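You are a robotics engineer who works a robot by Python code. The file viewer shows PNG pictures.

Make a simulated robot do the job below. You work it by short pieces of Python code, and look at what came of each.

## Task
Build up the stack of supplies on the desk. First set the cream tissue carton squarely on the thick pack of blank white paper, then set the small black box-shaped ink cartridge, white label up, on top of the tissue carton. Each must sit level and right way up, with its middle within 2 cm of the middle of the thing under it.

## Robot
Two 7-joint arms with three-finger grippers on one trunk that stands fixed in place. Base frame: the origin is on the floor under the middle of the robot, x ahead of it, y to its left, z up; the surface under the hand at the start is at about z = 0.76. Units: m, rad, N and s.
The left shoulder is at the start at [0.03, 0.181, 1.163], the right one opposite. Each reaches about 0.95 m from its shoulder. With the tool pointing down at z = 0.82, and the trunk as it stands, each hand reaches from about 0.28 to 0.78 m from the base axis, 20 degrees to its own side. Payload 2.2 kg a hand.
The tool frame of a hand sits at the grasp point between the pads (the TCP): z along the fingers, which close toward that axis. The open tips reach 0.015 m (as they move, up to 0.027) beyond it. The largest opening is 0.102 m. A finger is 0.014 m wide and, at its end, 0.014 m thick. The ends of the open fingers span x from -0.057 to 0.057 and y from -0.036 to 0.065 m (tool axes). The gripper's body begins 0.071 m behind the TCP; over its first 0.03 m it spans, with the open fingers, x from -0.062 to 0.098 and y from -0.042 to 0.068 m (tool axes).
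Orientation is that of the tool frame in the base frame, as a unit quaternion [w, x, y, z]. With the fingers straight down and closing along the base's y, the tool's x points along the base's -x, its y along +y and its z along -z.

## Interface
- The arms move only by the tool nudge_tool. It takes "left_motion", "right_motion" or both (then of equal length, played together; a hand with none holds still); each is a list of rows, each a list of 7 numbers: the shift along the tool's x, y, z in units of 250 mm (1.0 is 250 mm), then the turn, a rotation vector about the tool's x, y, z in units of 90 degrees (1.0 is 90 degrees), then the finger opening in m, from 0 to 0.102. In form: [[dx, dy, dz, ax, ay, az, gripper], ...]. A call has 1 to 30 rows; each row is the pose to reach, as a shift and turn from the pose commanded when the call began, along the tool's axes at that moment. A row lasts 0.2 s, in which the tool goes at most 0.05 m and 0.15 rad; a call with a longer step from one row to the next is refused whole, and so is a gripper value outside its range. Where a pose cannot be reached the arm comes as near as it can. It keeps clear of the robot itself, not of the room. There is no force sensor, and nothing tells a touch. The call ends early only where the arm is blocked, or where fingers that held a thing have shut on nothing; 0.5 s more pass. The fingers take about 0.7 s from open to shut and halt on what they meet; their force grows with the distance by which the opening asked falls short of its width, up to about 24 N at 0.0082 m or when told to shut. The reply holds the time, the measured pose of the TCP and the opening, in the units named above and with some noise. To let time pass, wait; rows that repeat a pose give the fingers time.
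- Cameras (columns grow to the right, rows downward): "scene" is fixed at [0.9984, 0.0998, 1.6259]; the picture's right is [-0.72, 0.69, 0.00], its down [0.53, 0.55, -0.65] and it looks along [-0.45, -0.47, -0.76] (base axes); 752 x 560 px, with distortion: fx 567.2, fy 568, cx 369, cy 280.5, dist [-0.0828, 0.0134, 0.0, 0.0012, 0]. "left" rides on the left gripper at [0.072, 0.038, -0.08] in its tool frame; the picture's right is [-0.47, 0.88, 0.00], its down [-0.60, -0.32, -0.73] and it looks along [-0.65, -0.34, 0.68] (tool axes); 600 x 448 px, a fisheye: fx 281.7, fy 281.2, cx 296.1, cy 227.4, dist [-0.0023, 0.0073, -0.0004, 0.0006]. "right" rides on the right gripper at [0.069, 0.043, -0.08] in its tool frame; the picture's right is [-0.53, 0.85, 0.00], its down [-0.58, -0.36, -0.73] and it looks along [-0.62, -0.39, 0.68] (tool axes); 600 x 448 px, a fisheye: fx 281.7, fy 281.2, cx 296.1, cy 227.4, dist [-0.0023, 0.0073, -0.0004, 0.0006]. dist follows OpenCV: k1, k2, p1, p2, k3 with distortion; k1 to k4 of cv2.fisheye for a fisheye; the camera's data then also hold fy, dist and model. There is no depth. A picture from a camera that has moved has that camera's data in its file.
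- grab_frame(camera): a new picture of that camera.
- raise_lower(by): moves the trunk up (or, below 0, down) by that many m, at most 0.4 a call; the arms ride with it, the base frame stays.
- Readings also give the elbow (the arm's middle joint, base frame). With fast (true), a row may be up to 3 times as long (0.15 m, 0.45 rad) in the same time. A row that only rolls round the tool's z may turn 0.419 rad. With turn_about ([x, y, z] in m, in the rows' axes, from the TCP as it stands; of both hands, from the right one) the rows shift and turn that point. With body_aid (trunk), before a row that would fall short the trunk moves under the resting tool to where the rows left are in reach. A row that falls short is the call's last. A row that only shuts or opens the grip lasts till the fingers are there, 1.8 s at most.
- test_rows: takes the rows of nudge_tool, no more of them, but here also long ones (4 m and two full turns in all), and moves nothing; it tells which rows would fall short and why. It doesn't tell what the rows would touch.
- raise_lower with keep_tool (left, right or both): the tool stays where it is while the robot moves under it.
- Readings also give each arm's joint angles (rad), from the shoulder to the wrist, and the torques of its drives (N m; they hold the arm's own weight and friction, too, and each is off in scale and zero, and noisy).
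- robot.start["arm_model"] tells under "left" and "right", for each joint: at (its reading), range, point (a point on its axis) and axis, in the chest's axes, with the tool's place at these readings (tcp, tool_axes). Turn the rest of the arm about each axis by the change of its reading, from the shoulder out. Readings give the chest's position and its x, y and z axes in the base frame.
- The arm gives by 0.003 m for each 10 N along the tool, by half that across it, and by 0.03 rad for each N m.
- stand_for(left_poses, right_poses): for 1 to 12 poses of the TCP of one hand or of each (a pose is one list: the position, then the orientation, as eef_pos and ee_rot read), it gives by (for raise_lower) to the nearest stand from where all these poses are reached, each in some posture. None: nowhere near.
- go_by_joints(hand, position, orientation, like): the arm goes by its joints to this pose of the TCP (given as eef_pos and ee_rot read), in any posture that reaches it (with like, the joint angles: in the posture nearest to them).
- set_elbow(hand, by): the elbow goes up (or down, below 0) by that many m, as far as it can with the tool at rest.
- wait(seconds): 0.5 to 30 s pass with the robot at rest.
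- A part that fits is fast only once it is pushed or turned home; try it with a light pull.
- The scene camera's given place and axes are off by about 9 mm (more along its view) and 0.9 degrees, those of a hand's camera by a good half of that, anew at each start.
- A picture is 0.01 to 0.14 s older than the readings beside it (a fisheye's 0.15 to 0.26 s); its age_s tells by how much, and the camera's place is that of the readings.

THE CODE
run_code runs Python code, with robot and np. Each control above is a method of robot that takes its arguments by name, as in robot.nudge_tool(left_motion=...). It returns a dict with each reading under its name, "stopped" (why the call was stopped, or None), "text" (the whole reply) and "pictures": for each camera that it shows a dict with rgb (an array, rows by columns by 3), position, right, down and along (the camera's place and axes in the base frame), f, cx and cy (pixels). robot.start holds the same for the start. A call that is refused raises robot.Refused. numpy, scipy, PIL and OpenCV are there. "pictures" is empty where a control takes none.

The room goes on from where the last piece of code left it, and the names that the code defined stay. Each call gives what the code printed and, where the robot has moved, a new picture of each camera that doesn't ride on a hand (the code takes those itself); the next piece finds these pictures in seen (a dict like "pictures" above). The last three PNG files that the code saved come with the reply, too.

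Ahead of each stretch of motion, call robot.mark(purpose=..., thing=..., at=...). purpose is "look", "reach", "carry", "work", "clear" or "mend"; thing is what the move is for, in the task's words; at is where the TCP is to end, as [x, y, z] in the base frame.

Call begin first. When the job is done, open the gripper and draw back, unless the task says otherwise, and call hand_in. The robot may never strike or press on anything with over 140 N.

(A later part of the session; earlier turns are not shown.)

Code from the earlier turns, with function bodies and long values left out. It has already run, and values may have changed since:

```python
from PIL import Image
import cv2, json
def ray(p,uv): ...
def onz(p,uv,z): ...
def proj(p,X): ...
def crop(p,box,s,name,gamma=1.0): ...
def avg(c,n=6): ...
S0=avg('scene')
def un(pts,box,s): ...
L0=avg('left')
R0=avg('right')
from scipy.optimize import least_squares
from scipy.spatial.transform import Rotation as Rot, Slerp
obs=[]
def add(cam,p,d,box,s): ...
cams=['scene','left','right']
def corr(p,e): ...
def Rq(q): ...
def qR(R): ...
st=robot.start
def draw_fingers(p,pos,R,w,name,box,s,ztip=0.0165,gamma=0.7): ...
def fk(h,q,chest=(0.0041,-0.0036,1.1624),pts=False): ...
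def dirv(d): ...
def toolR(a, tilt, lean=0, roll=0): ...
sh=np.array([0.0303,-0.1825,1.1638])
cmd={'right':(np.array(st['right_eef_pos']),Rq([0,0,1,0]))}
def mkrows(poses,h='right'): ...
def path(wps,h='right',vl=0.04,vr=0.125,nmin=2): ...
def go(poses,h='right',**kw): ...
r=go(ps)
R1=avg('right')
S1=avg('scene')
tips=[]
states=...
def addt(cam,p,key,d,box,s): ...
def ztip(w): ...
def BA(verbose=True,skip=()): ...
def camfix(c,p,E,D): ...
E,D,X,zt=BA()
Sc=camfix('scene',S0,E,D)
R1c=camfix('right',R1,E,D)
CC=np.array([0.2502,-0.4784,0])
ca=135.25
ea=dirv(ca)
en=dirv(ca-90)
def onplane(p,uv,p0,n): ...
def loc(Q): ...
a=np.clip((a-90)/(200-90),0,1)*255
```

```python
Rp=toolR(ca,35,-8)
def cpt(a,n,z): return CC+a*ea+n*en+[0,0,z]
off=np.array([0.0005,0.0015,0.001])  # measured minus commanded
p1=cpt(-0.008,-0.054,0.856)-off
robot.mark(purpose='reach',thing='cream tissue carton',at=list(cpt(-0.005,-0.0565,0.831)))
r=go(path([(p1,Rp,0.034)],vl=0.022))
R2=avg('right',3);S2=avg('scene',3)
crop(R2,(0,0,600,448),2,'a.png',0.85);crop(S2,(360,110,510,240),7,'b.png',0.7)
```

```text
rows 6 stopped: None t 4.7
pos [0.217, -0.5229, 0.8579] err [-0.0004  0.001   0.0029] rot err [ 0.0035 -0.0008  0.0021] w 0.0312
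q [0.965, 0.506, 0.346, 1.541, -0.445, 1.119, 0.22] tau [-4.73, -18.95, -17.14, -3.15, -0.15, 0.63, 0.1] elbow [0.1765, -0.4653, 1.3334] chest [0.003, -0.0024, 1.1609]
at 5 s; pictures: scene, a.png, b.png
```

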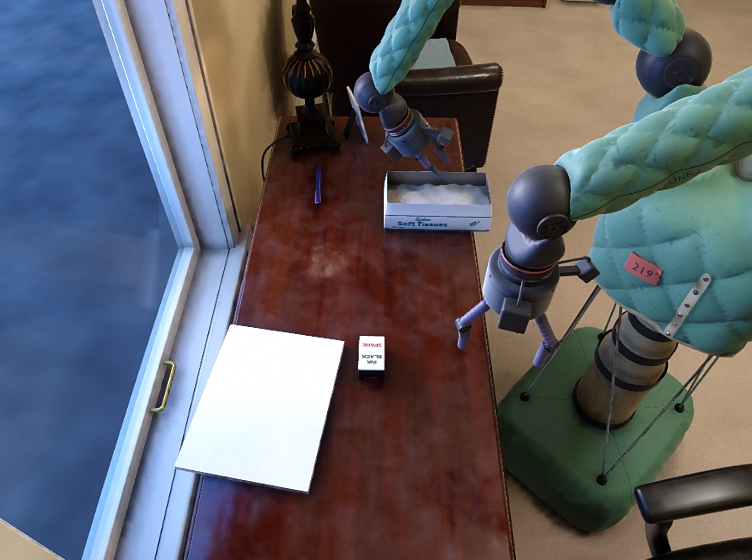

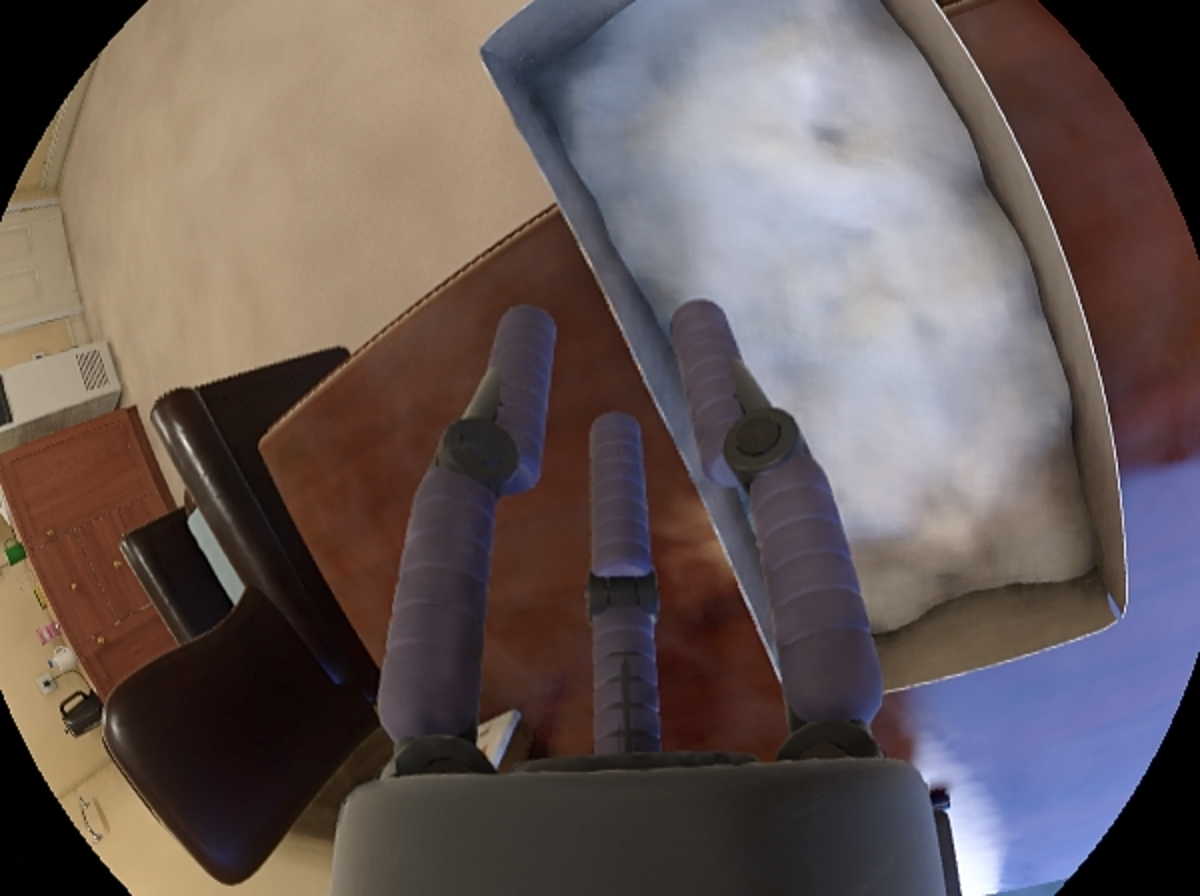

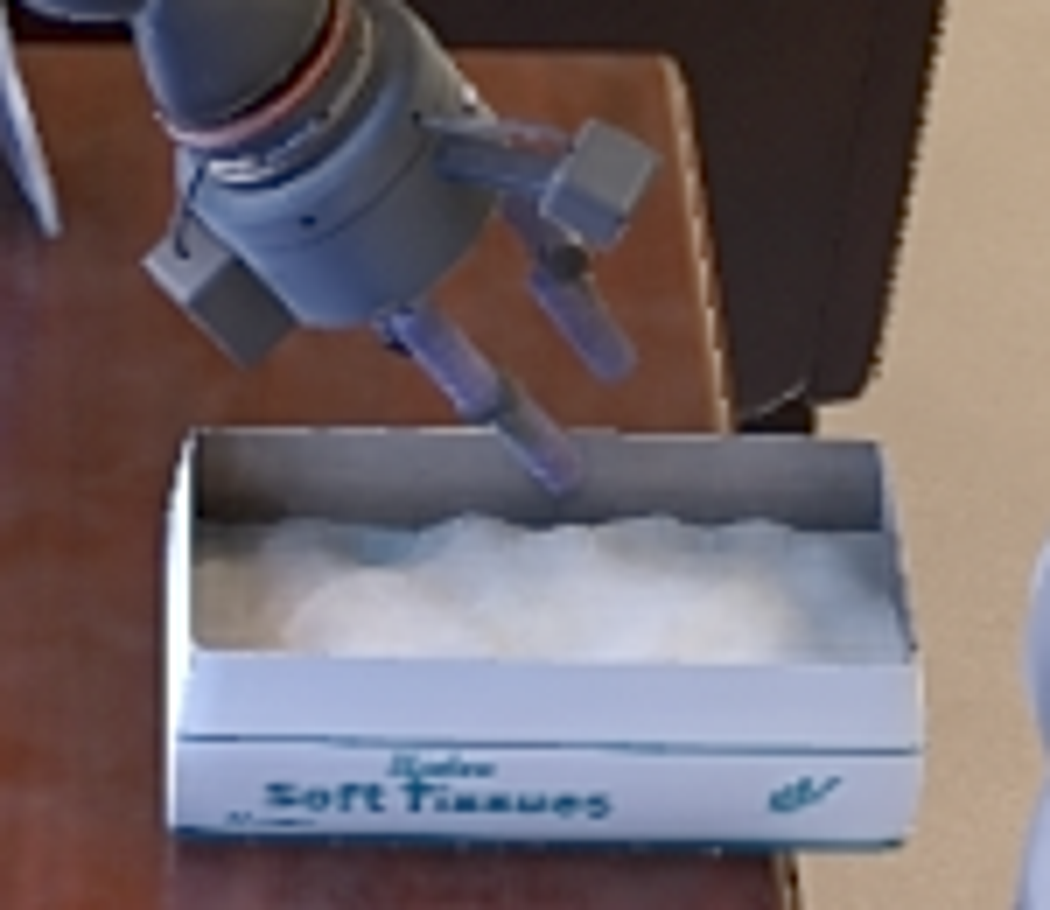

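```python
states['R2']=(np.array(r['right_eef_pos']),Rq(r['right_ee_rot']),0.0315);R2['key']='R2'
add('right',R2,dict(ct1=(478,49),ct3=(1127,617)),(0,0),2)
addt('right',R2,'R2',{330:(528,330),90:(698,324),210:(615,433)},(0,0),2)
addt('scene',S2,'R2',{90:(555,467),330:(608,353)},(360,110),7)
E,D,X,zt=BA(False);print(E,D['R2'],loc([X['ct%d'%k] for k in range(4)]))
Sc=camfix('scene',S0,E,D);R1c=camfix('right',R1,E,D);R2c=camfix('right',R2,E,D)
def ortho(p,z,c=CC,e1=ea,e2=en,A=0.12,B=0.065,res=0.001):
    a,b=np.meshgrid(np.arange(-A,A,res),np.arange(-B,B,res))
    Q=c+a[...,None]*e1+b[...,None]*e2; Q[...,2]=z
    uv=proj(p,Q.reshape(-1,3)).reshape(a.shape+(2,)).astype(np.float32)
    return cv2.remap(p['rgb'].astype(np.float32),uv[...,0],uv[...,1],cv2.INTER_LINEAR)
rows_=[np.hstack([np.clip((ortho(p,z)-60)*1.7,0,255) for p in (Sc,R1c,R2c)]) for z in (0.80,0.806,0.812,0.818)]
Image.fromarray(np.vstack(rows_).astype(np.uint8)).resize((1440,1040),Image.BICUBIC).save('a.png')
from scipy.ndimage import gaussian_filter as gf
def ncc(a,b,s=9):
    a=np.log(a+5);b=np.log(b+5)
    a=gf(a,(1,1,0))-gf(a,(5,5,0));b=gf(b,(1,1,0))-gf(b,(5,5,0))
    f=lambda x:gf(x.sum(2),s)
    return f(a*b)/np.sqrt(f(a*a)*f(b*b)+1e-12)
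zs=np.arange(0.785,0.836,0.001)
for pa,pb in [(R1c,R2c),(Sc,R2c)]:
    V=np.array([ncc(ortho(pa,z),ortho(pb,z)) for z in zs])
    H=zs[V.argmax(0)]
    print((H[25:110:10,40:210:10]*1000).round().astype(int));print((V.max(0)[25:110:10,40:210:10]*100).round().astype(int))
```

```text
{'scene': array([-0.0039,  0.0032,  0.0098,  0.0033, -0.0003, -0.0001]), 'left': array([0.0021, 0.0002, 0.0125, 0.0024, 0.0013, 0.0008]), 'right': array([-0.0053,  0.0007, -0.0089, -0.0089,  0.0004, -0.0006])} [-0.0004 -0.0002  0.0009  0.0003  0.0002 -0.0008] [[-0.1094 -0.0514  0.8342]
 [ 0.1078 -0.0528  0.8341]
 [ 0.108   0.0524  0.8342]
 [-0.1084  0.052   0.8341]]
[[834 834 834 835 835 785 785 835 835 835 835 829 815 806 806 802 799]
 [785 796 806 835 785 785 785 785 785 785 835 835 824 825 822 811 799]
 [790 834 785 785 785 785 785 785 785 785 835 835 824 808 796 786 785]
 [835 835 785 785 785 785 785 785 785 785 785 814 814 811 798 785 785]
 [800 802 785 785 785 785 785 785 785 785 785 796 799 798 791 785 785]
 [802 810 814 790 804 790 790 785 785 785 790 795 794 793 785 785 785]
 [800 806 792 789 790 792 796 796 791 791 793 793 791 790 785 785 785]
 [799 785 785 785 785 785 785 785 785 785 785 785 785 785 785 785 785]
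 [813 835 785 785 785 785 785 785 834 834 785 785 785 785 785 785 835]]
[[ 30  22  29  38  22   7   6   7  21  50  76  86  86  84  85  87  89]
 [ 13  -1 -14  -9   0   8   5 -11 -19 -11  33  73  80  79  80  83  83]
 [ -4 -16 -19  -7   0   4   4  -1  -1   3  15  53  77  82  84  83  73]
 [  3  -7 -10  -2   1   6   9  10  20  23  22  45  76  83  85  80  45]
 [ 12   4   1  12  14  18  19  21  28  35  52  83  88  86  78  49  12]
 [ 35  21  13  22  27  30  39  47  55  68  87  93  93  92  81  30  -2]
 [ 47  32  24  32  41  61  75  78  81  86  91  92  93  91  69  23   1]
 [ 48  49  64  72  72  72  72  72  68  69  77  84  86  81  38  17   3]
 [  3  19  53  79  75  65  65  64  45  32  45  69  73  58  12  -2  -5]]
[[833 833 833 819 818 819 818 835 812 812 834 833 796 794 794 795 796]
 [819 821 820 819 818 819 818 813 812 812 812 796 796 794 793 794 797]
 [819 820 820 799 818 818 818 813 812 812 811 796 797 795 794 794 785]
 [819 800 800 799 818 818 818 813 811 811 812 799 799 800 799 793 785]
 [808 804 801 800 799 819 798 796 792 785 801 799 798 797 803 820 818]
 [807 807 830 799 799 799 799 816 818 805 802 799 798 797 821 820 819]
 [794 831 832 832 799 799 799 819 819 817 815 799 798 824 823 820 819]
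 [834 834 801 801 801 801 801 825 825 825 825 826 800 825 824 821 820]
 [800 801 801 801 801 801 801 801 801 801 801 801 801 800 824 822 821]]
[[66 71 60 46 43 50 48 49 61 47 43 52 71 68 72 70 75]
 [53 63 75 72 66 62 50 43 66 60 30 36 60 63 63 58 64]
 [48 57 70 72 69 64 51 44 66 67 46 43 51 56 65 55 53]
 [34 46 64 70 62 64 52 39 53 54 36 45 40 45 48 32 29]
 [23 31 42 48 41 43 46 22 17 19 35 51 48 31 27 15 20]
 [26 29 32 51 63 61 57 26 27 23 31 42 47 24 17 21 23]
 [25 21 35 42 56 52 47 22 35 33 25 29 41 26 27 28 29]
 [33 28 32 40 46 44 38 39 39 36 44 50 45 31 30 27 25]
 [52 60 68 67 69 71 70 72 66 61 70 82 81 54 23 21 17]]
at 5 s; pictures: a.png
```

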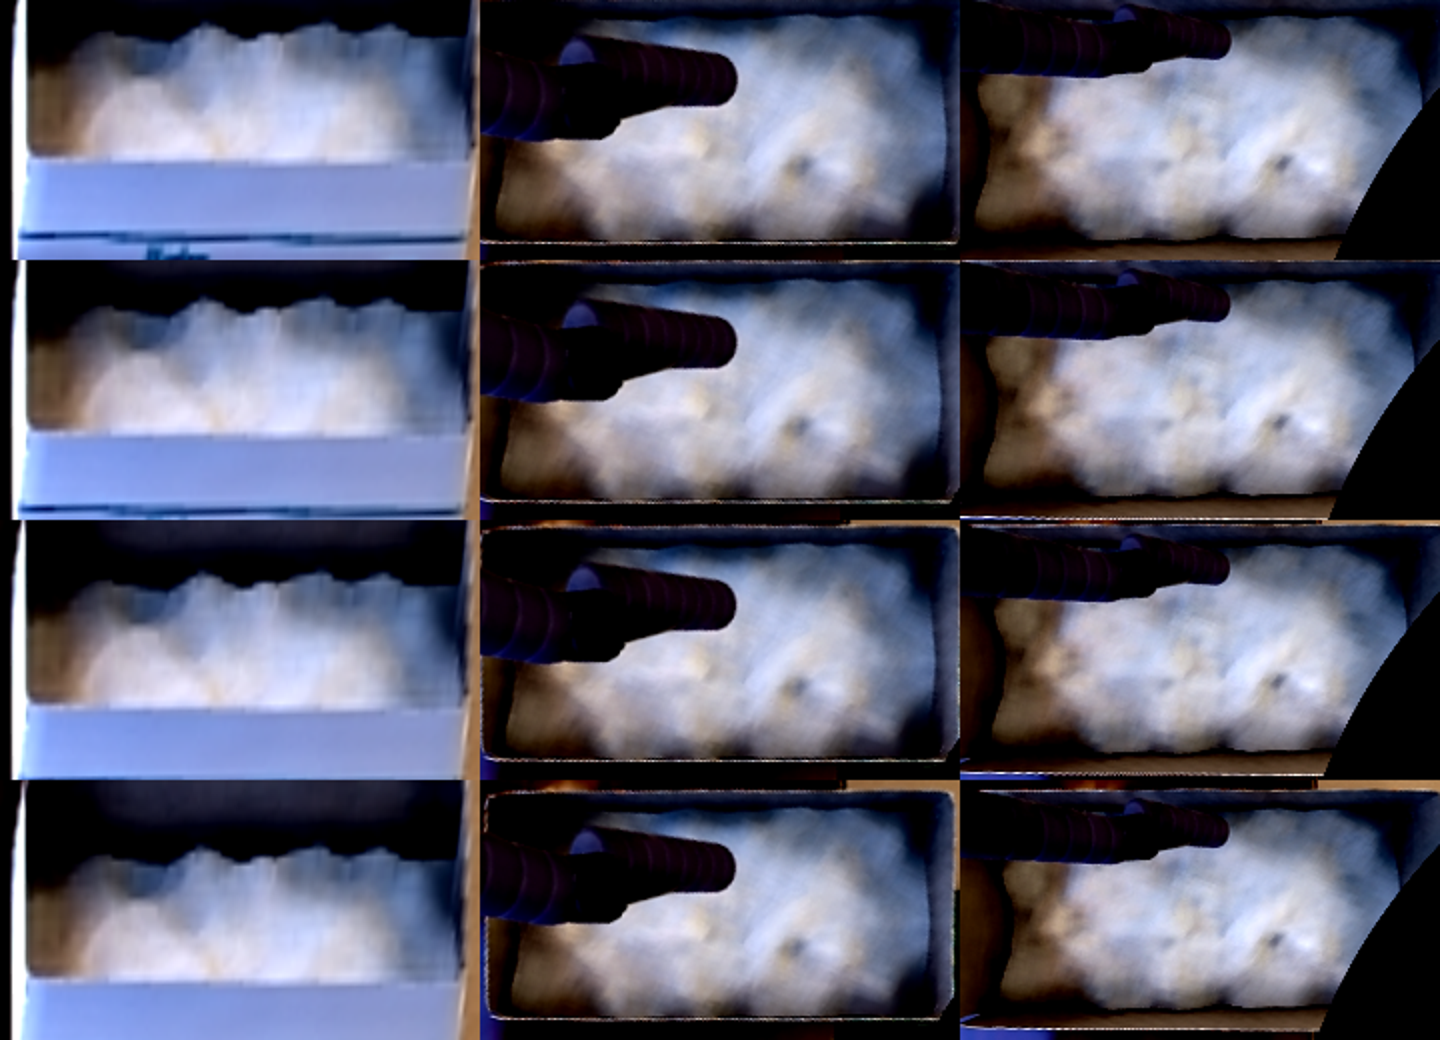

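```python
off=np.array([0.0002,0.0018,0.0025])
pg=cpt(-0.006,-0.0572,0.8315)-off
r=go(path([(pg,Rp,0.028)],vl=0.009))
print(loc(r['right_eef_pos']))
R3=avg('right',3);S3=avg('scene',3)
crop(R3,(0,0,600,448),2,'a.png',0.85);crop(S3,(360,110,510,240),7,'b.png',0.7)
```

```text
rows 4 stopped: None t 6.0
pos [0.2128, -0.5265, 0.8303] err [-0.0012 -0.0015  0.0013] rot err [0.0042 0.0009 0.0022] w 0.0263
q [0.986, 0.56, 0.356, 1.504, -0.459, 1.089, 0.222] tau [-5.26, -19.3, -16.81, -2.69, 0.01, 0.76, 0.02] elbow [0.1791, -0.4764, 1.3138] chest [0.003, -0.0024, 1.1609]
[[-0.0073 -0.0605  0.8303]]
at 6 s; pictures: scene, a.png, b.png
```

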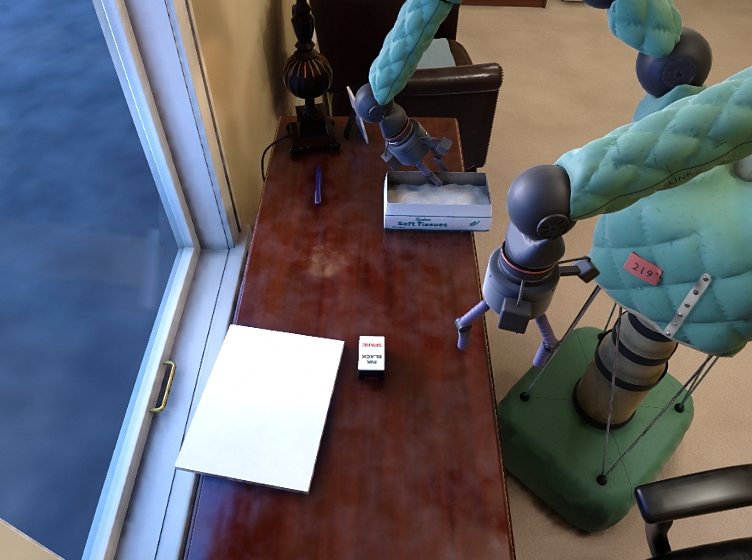

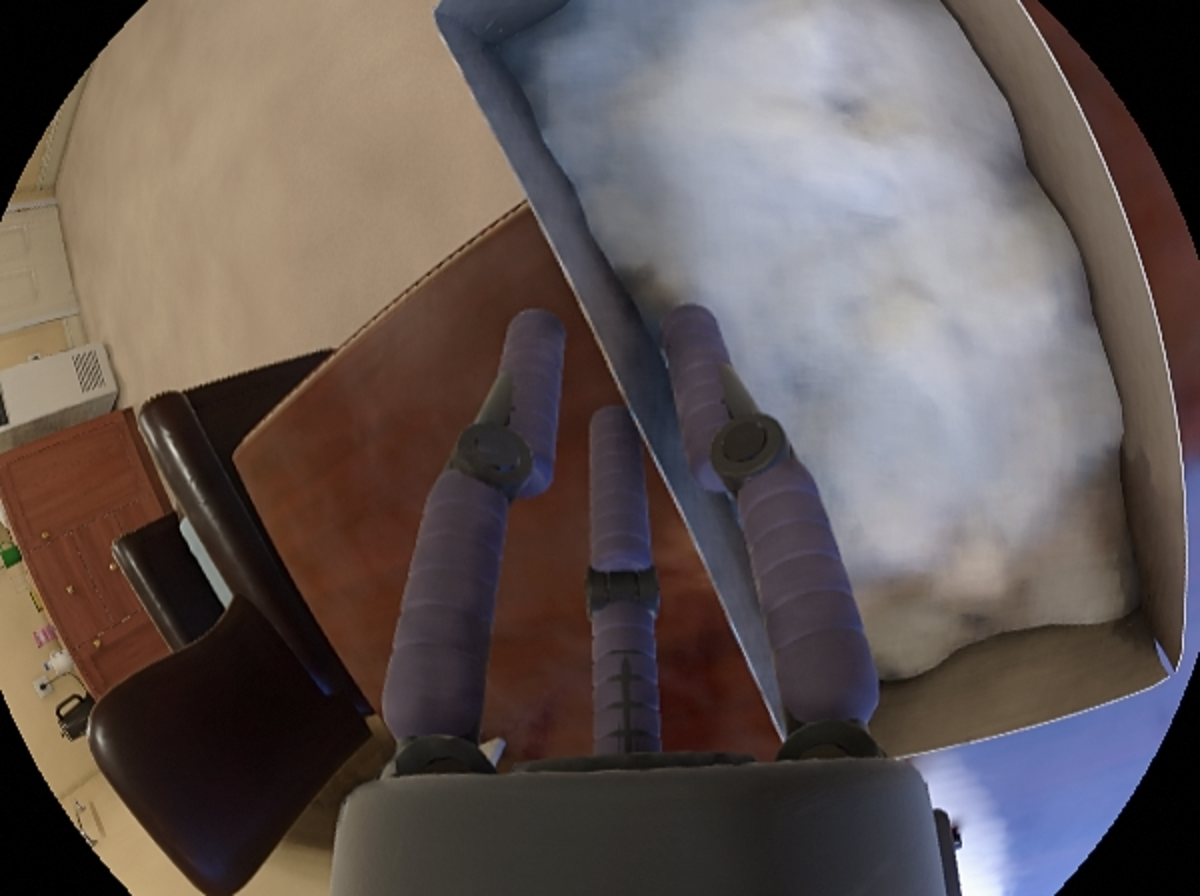

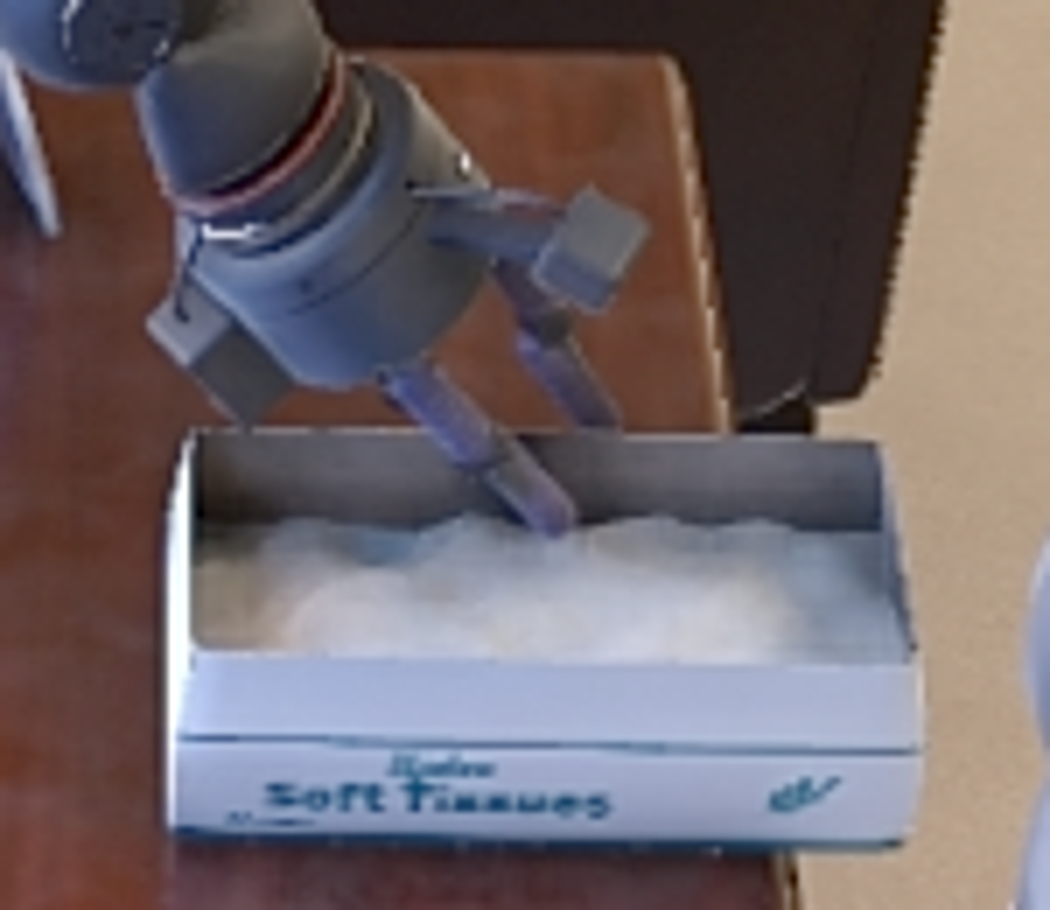

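```python
r3=r
r=go([(pg,Rp,0.0)])
print(loc(r['right_eef_pos']))
r4=r
R4=avg('right',3);S4=avg('scene',3)
crop(R4,(0,0,600,448),2,'a.png',0.85);crop(S4,(360,110,510,240),7,'b.png',0.7)
```

```text
rows 1 stopped: None t 7.0
pos [0.2144, -0.5258, 0.8324] err [ 0.0004 -0.0008  0.0034] rot err [ 0.0105 -0.0087 -0.0004] w 0.0089
q [0.988, 0.559, 0.353, 1.503, -0.447, 1.089, 0.204] tau [-2.9, -19.22, -16.24, -3.14, -0.45, 0.41, 0.19] elbow [0.1791, -0.476, 1.3144] chest [0.0028, -0.002, 1.1609]
[[-0.0079 -0.0589  0.8324]]
at 7 s; pictures: scene, a.png, b.png
```

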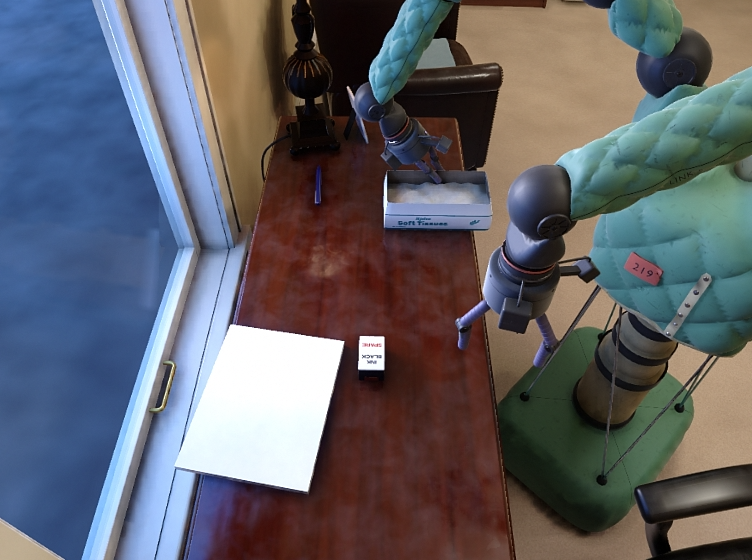

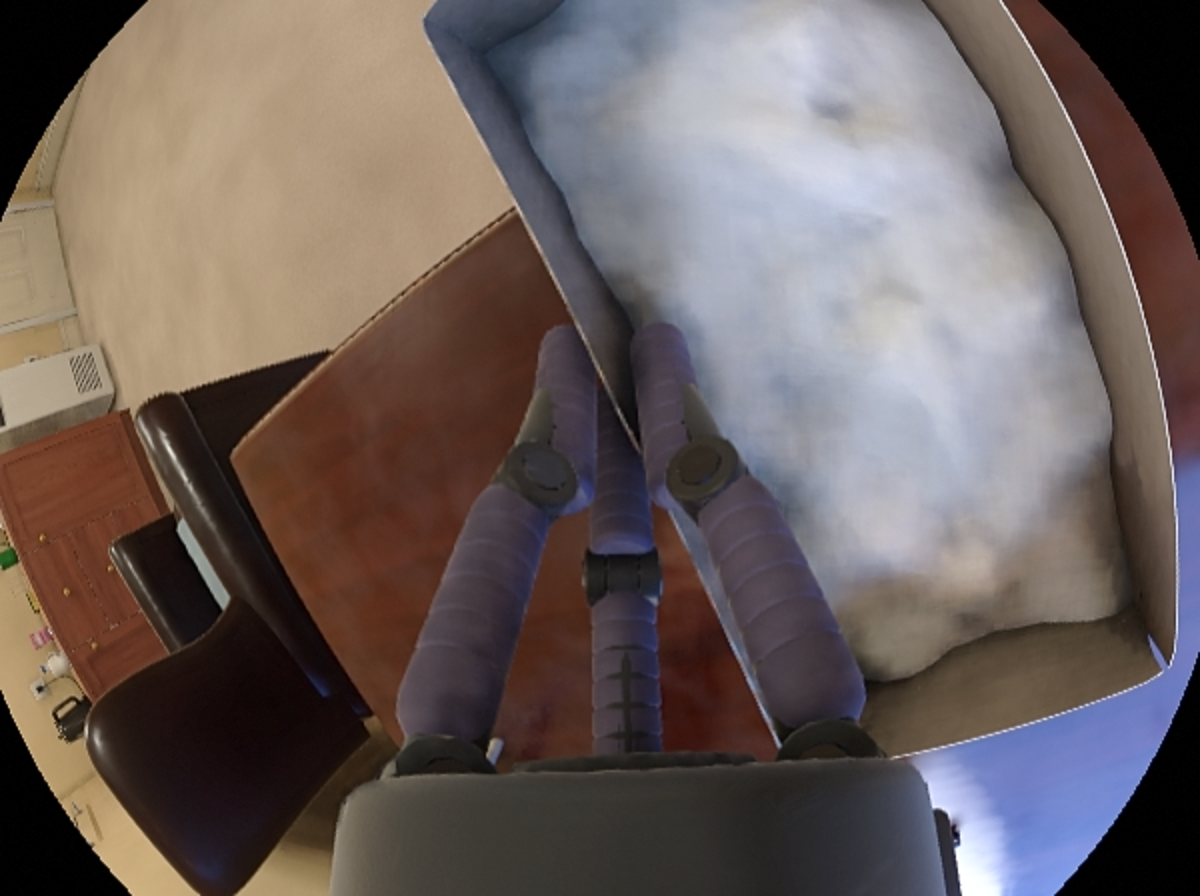

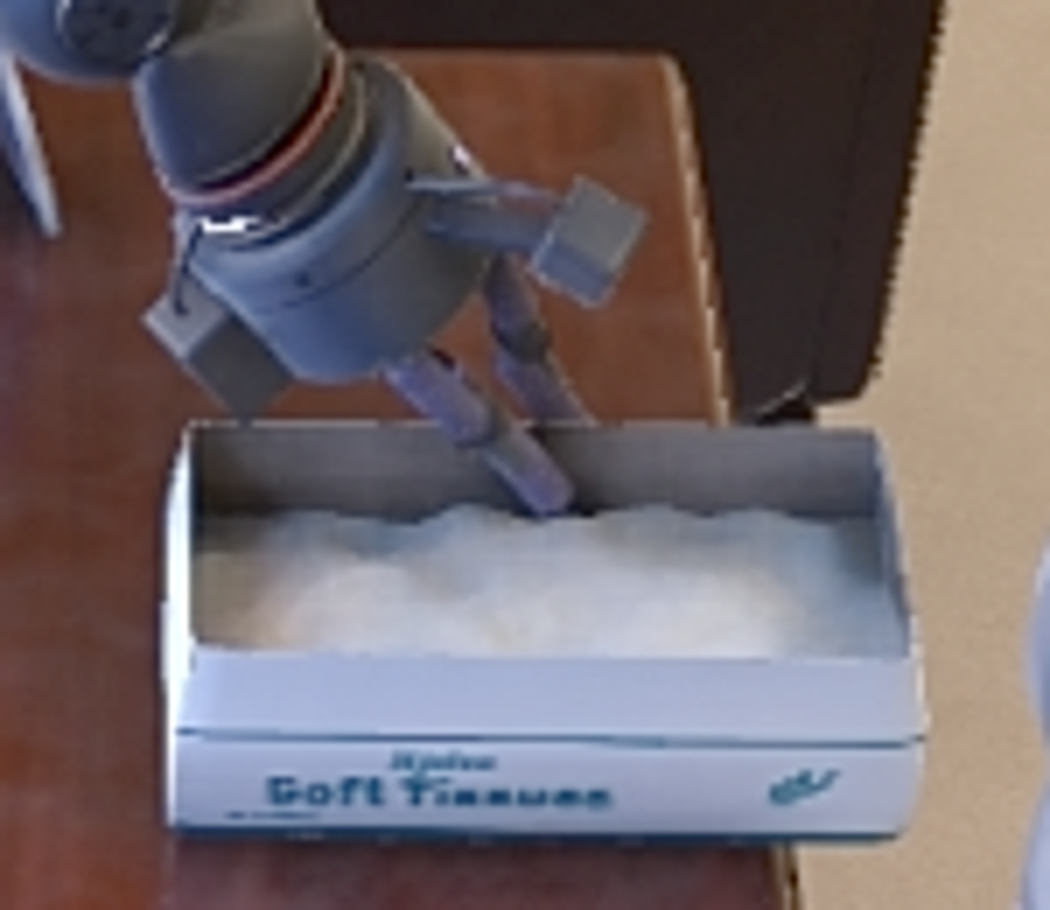

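```python
PC=np.array([X['p%d'%k] for k in range(4)]).mean(0);print(PC)
robot.mark(purpose='carry',thing='cream tissue carton',at=[0.765,-0.318,0.841])
pl=pg+[0,0,0.075]+0.02*dirv(10)
r=go(path([(pg+[0,0,0.03],Rp,0),(pl,Rp,0)],vl=0.022))
r5=r
R5=avg('right',3);S5=avg('scene',3)
crop(R5,(0,0,600,448),2,'a.png',0.85);crop(S5,(360,100,510,230),8,'b.png',0.7)
```

```text
[ 0.8049 -0.3607  0.7709]
rows 5 stopped: None t 8.5
pos [0.2313, -0.5219, 0.905] err [-0.0024 -0.0003  0.001 ] rot err [0.0001 0.0026 0.0017] w 0.0076
q [0.922, 0.433, 0.319, 1.56, -0.414, 1.206, 0.218] tau [-5.19, -19.08, -19.07, -3.06, 0.09, 0.92, -0.06] elbow [0.1694, -0.4525, 1.364] chest [0.0031, -0.0024, 1.1608]
at 9 s; pictures: scene, a.png, b.png
```

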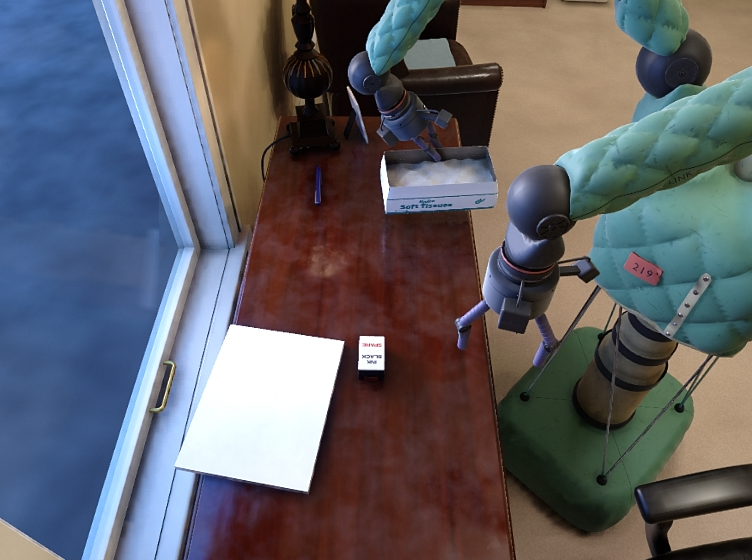

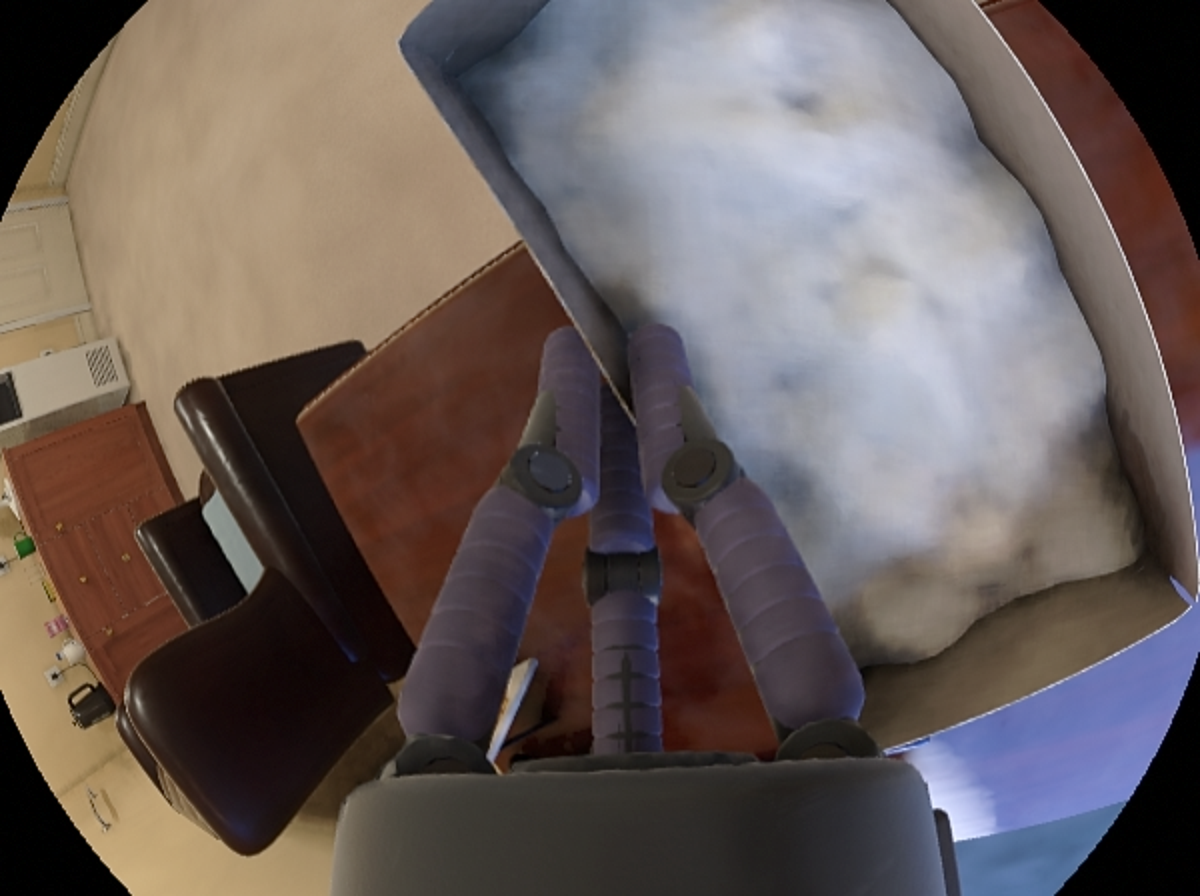

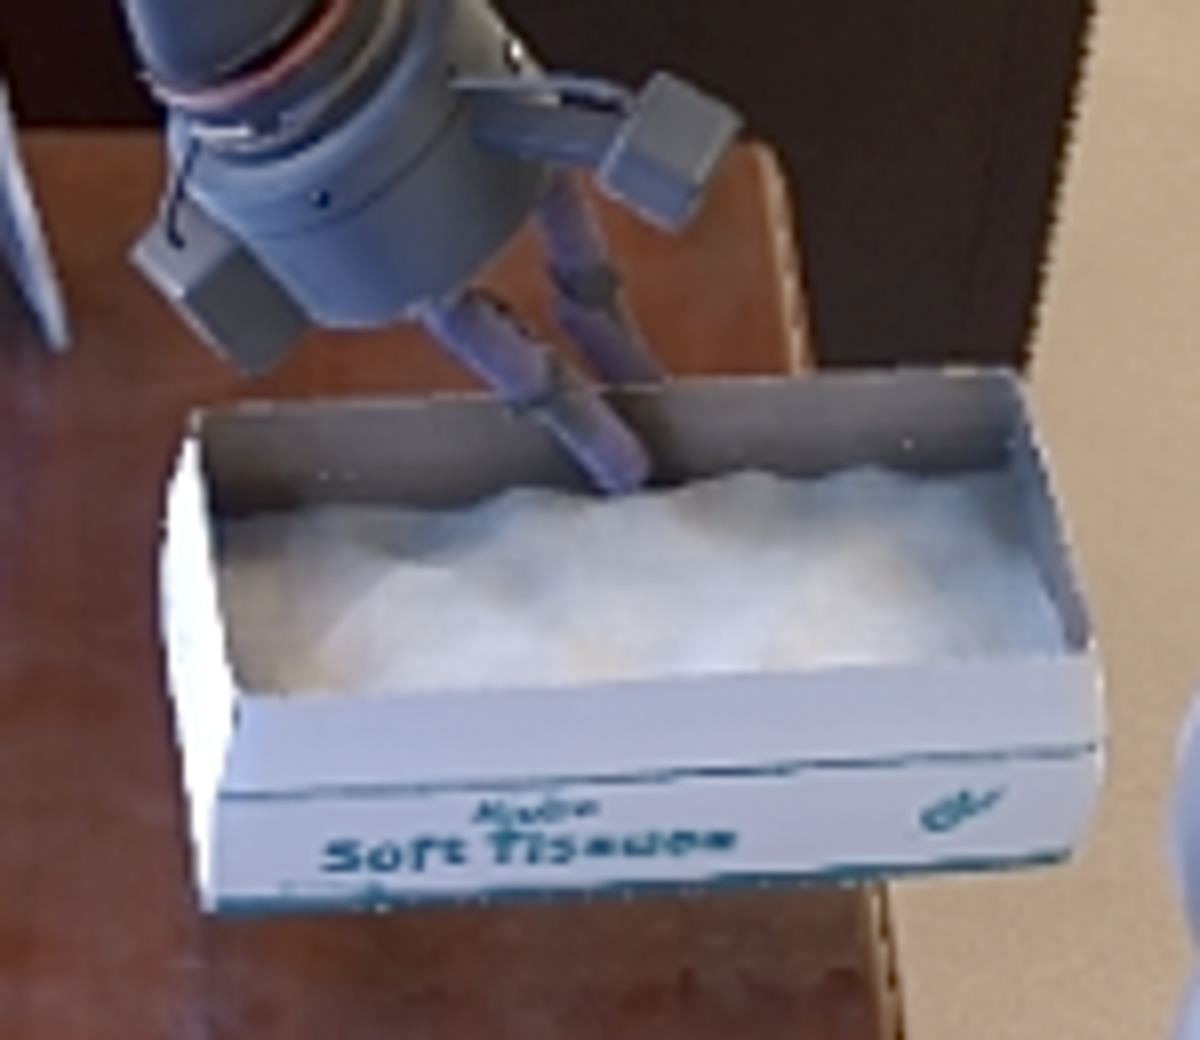

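```python
H=0.073
# carton frame: x=ea, y=z×x (=-en), z up, origin bottom centre
CM=dict(t0=(-0.1085,0.052,H),t1=(0.1085,0.052,H),t2=(0.1085,-0.052,H),t3=(-0.1085,-0.052,H),b0=(-0.1133,0.057,0),b1=(0.1133,0.057,0),b2=(0.1133,-0.057,0),b3=(-0.1133,-0.057,0))
CM={k:np.array(v) for k,v in CM.items()}
def fitpose(M,ob,p0,R0_,edges=()):
    def res(v):
        R=Rot.from_rotvec(v[3:])*R0_; r=[]
        for p,d,box,s in ob:
            for k,uv in d.items(): r+=list(proj(p,v[:3]+R.apply(M[k]))[0]-un([uv],box,s)[0])
        for p,(a,b),uv in edges:
            t=np.linspace(0,1,400)[:,None]; U=proj(p,v[:3]+R.apply(a*(1-t)+b*t)); i=min(398,np.linalg.norm(U-uv,axis=1).argmin()); d=U[i+1]-U[i];d/=np.linalg.norm(d)
            r.append(d[0]*(uv-U[i])[1]-d[1]*(uv-U[i])[0])
        return np.array(r)
    s=least_squares(res,np.r_[p0,0,0,0],x_scale=0.01);print('resid',s.fun.round(1))
    return s.x[:3],Rot.from_rotvec(s.x[3:])*R0_
R5c=corr(R5,E['right'])
pc,Rc=fitpose(CM,[(Sc,dict(t0=(195,408),t1=(1022,367),t2=(1098,652),t3=(238,700),b3=(203,915),b2=(1072,866)),(360,100),8),(R5c,dict(t1=(397,40),t3=(1198,610)),(0,0),2)],CC+[0,0,0.83],Rot.from_euler('z',ca,degrees=True))
print(pc,Rc.as_euler('ZYX',degrees=True))
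print({k:(pc+Rc.apply(v)).round(3) for k,v in CM.items()})
off=np.array([-0.0006,0.0003,0.002])
pt=cmd['right'][0]+off;Rt=cmd['right'][1]
rel_p=Rt.inv().apply(pc-pt);rel_R=Rt.inv()*Rc
def tool_for(pc,Rc):
    Rt=Rc*rel_R.inv();return pc-Rt.apply(rel_p)-off,Rt
pa=36.5
pf,Rf=tool_for(PC,Rot.from_euler('z',pa,degrees=True));print(pf,Rf.apply([0,0,1]),pf-0.228*Rf.apply([0,0,1])-sh,np.linalg.norm((pf-0.228*Rf.apply([0,0,1])-sh)[:2]))
print(robot.test_rows(right_motion=mkrows([(pf+[0,0,0.05],Rf,0),(pf,Rf,0)]))['text'])
```

```text
resid [-1.  -0.3 -1.   0.4  0.5 -0.7 -1.1 -1.5 -0.2 -0.5 -0.1 -0.   0.1 -0.3 -0.1 -0.7]
[ 0.26   -0.476   0.8303] [141.1756   0.344    4.1529]
{'t0': array([ 0.315, -0.58 ,  0.907]), 't1': array([ 0.146, -0.444,  0.906]), 't2': array([ 0.211, -0.363,  0.899]), 't3': array([ 0.38 , -0.499,  0.9  ]), 'b0': array([ 0.313, -0.591,  0.835]), 'b1': array([ 0.136, -0.449,  0.834]), 'b2': array([ 0.207, -0.361,  0.825]), 'b3': array([ 0.384, -0.503,  0.827])}
[ 0.7649 -0.3195  0.8406] [ 0.4746  0.3457 -0.8095] [ 0.6264 -0.2158 -0.1386] 0.6625464427354485
every row is in reach
at 9 s; pictures: scene
```

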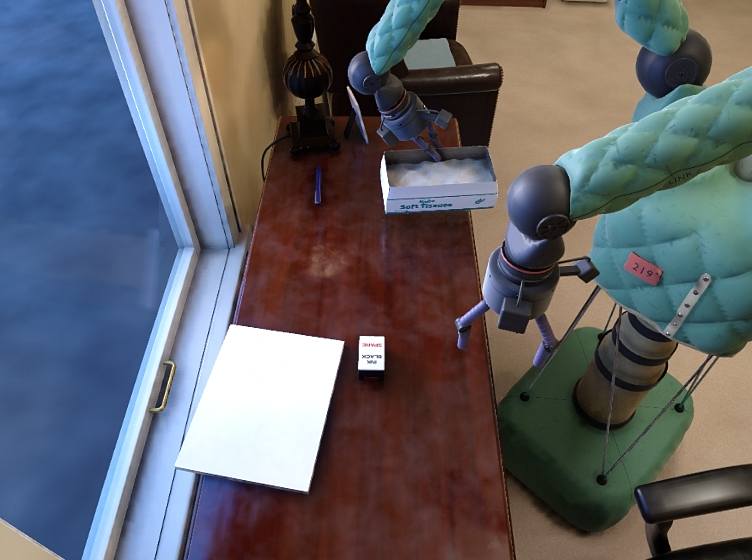

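```python
Rz=lambda a:Rot.from_euler('z',a,degrees=True)
w1=tool_for(np.array([0.50,-0.445,0.838]),Rz(92))
w2=tool_for(np.array([0.745,-0.383,0.828]),Rz(45))
w3=tool_for(PC+[0,0,0.028],Rz(pa))
ps=path([w1+(0,),w2+(0,),w3+(0,)],vl=0.032,vr=0.1)
# clearance to the cartridge
IC=np.array([X['i%d'%k] for k in range(4)])
for p,R,g in ps:
    Rc_=R*rel_R;pc_=p+off+R.apply(rel_p);l=Rc_.inv().apply(IC-pc_)
    print(pc_.round(3),round(np.min(np.maximum(np.maximum(abs(l[:,0])-0.114,abs(l[:,1])-0.057),-l[:,2])),3),end='; ')
t=robot.test_rows(right_motion=mkrows(ps))['text'];print(t)
if t.startswith('every'):
    r=go(ps);r6=r
    R6=avg('right',3);S6=avg('scene',3);L6=avg('left',3)
    crop(R6,(0,0,600,448),2,'a.png',0.85);crop(S6,(160,280,400,510),5,'b.png',1.2);crop(L6,(120,140,340,340),5,'c.png',1)
```

```text
[ 0.272 -0.475  0.831] 0.276; [ 0.295 -0.472  0.832] 0.27; [ 0.325 -0.468  0.834] 0.25; [ 0.355 -0.465  0.835] 0.223; [ 0.385 -0.461  0.836] 0.19; [ 0.416 -0.457  0.836] 0.152; [ 0.446 -0.453  0.837] 0.11; [ 0.477 -0.448  0.838] 0.065; [ 0.507 -0.444  0.838] 0.042; [ 0.538 -0.438  0.838] 0.042; [ 0.57  -0.432  0.837] 0.041; [ 0.601 -0.424  0.837] 0.04; [ 0.633 -0.416  0.835] 0.039; [ 0.664 -0.407  0.834] 0.038; [ 0.695 -0.398  0.832] 0.036; [ 0.724 -0.39   0.83 ] 0.057; [ 0.751 -0.381  0.827] 0.073; [ 0.779 -0.371  0.815] 0.078; [ 0.796 -0.364  0.804] 0.079; [ 0.805 -0.361  0.799] 0.078; every row is in reach
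rows 20 stopped: None t 13.1
pos [0.7641, -0.3188, 0.8695] err [-0.0008  0.0007  0.0009] rot err [ 0.001   0.0038 -0.0024] w 0.0
q [0.365, 1.04, 0.178, 0.902, 0.386, 0.604, 1.902] tau [-8.26, -24.4, -22.52, -6.01, 0.75, -0.12, -0.04] elbow [0.3551, -0.3403, 1.2349] chest [0.0051, -0.0026, 1.1609]
at 13 s; pictures: scene, a.png, b.png, c.png
```

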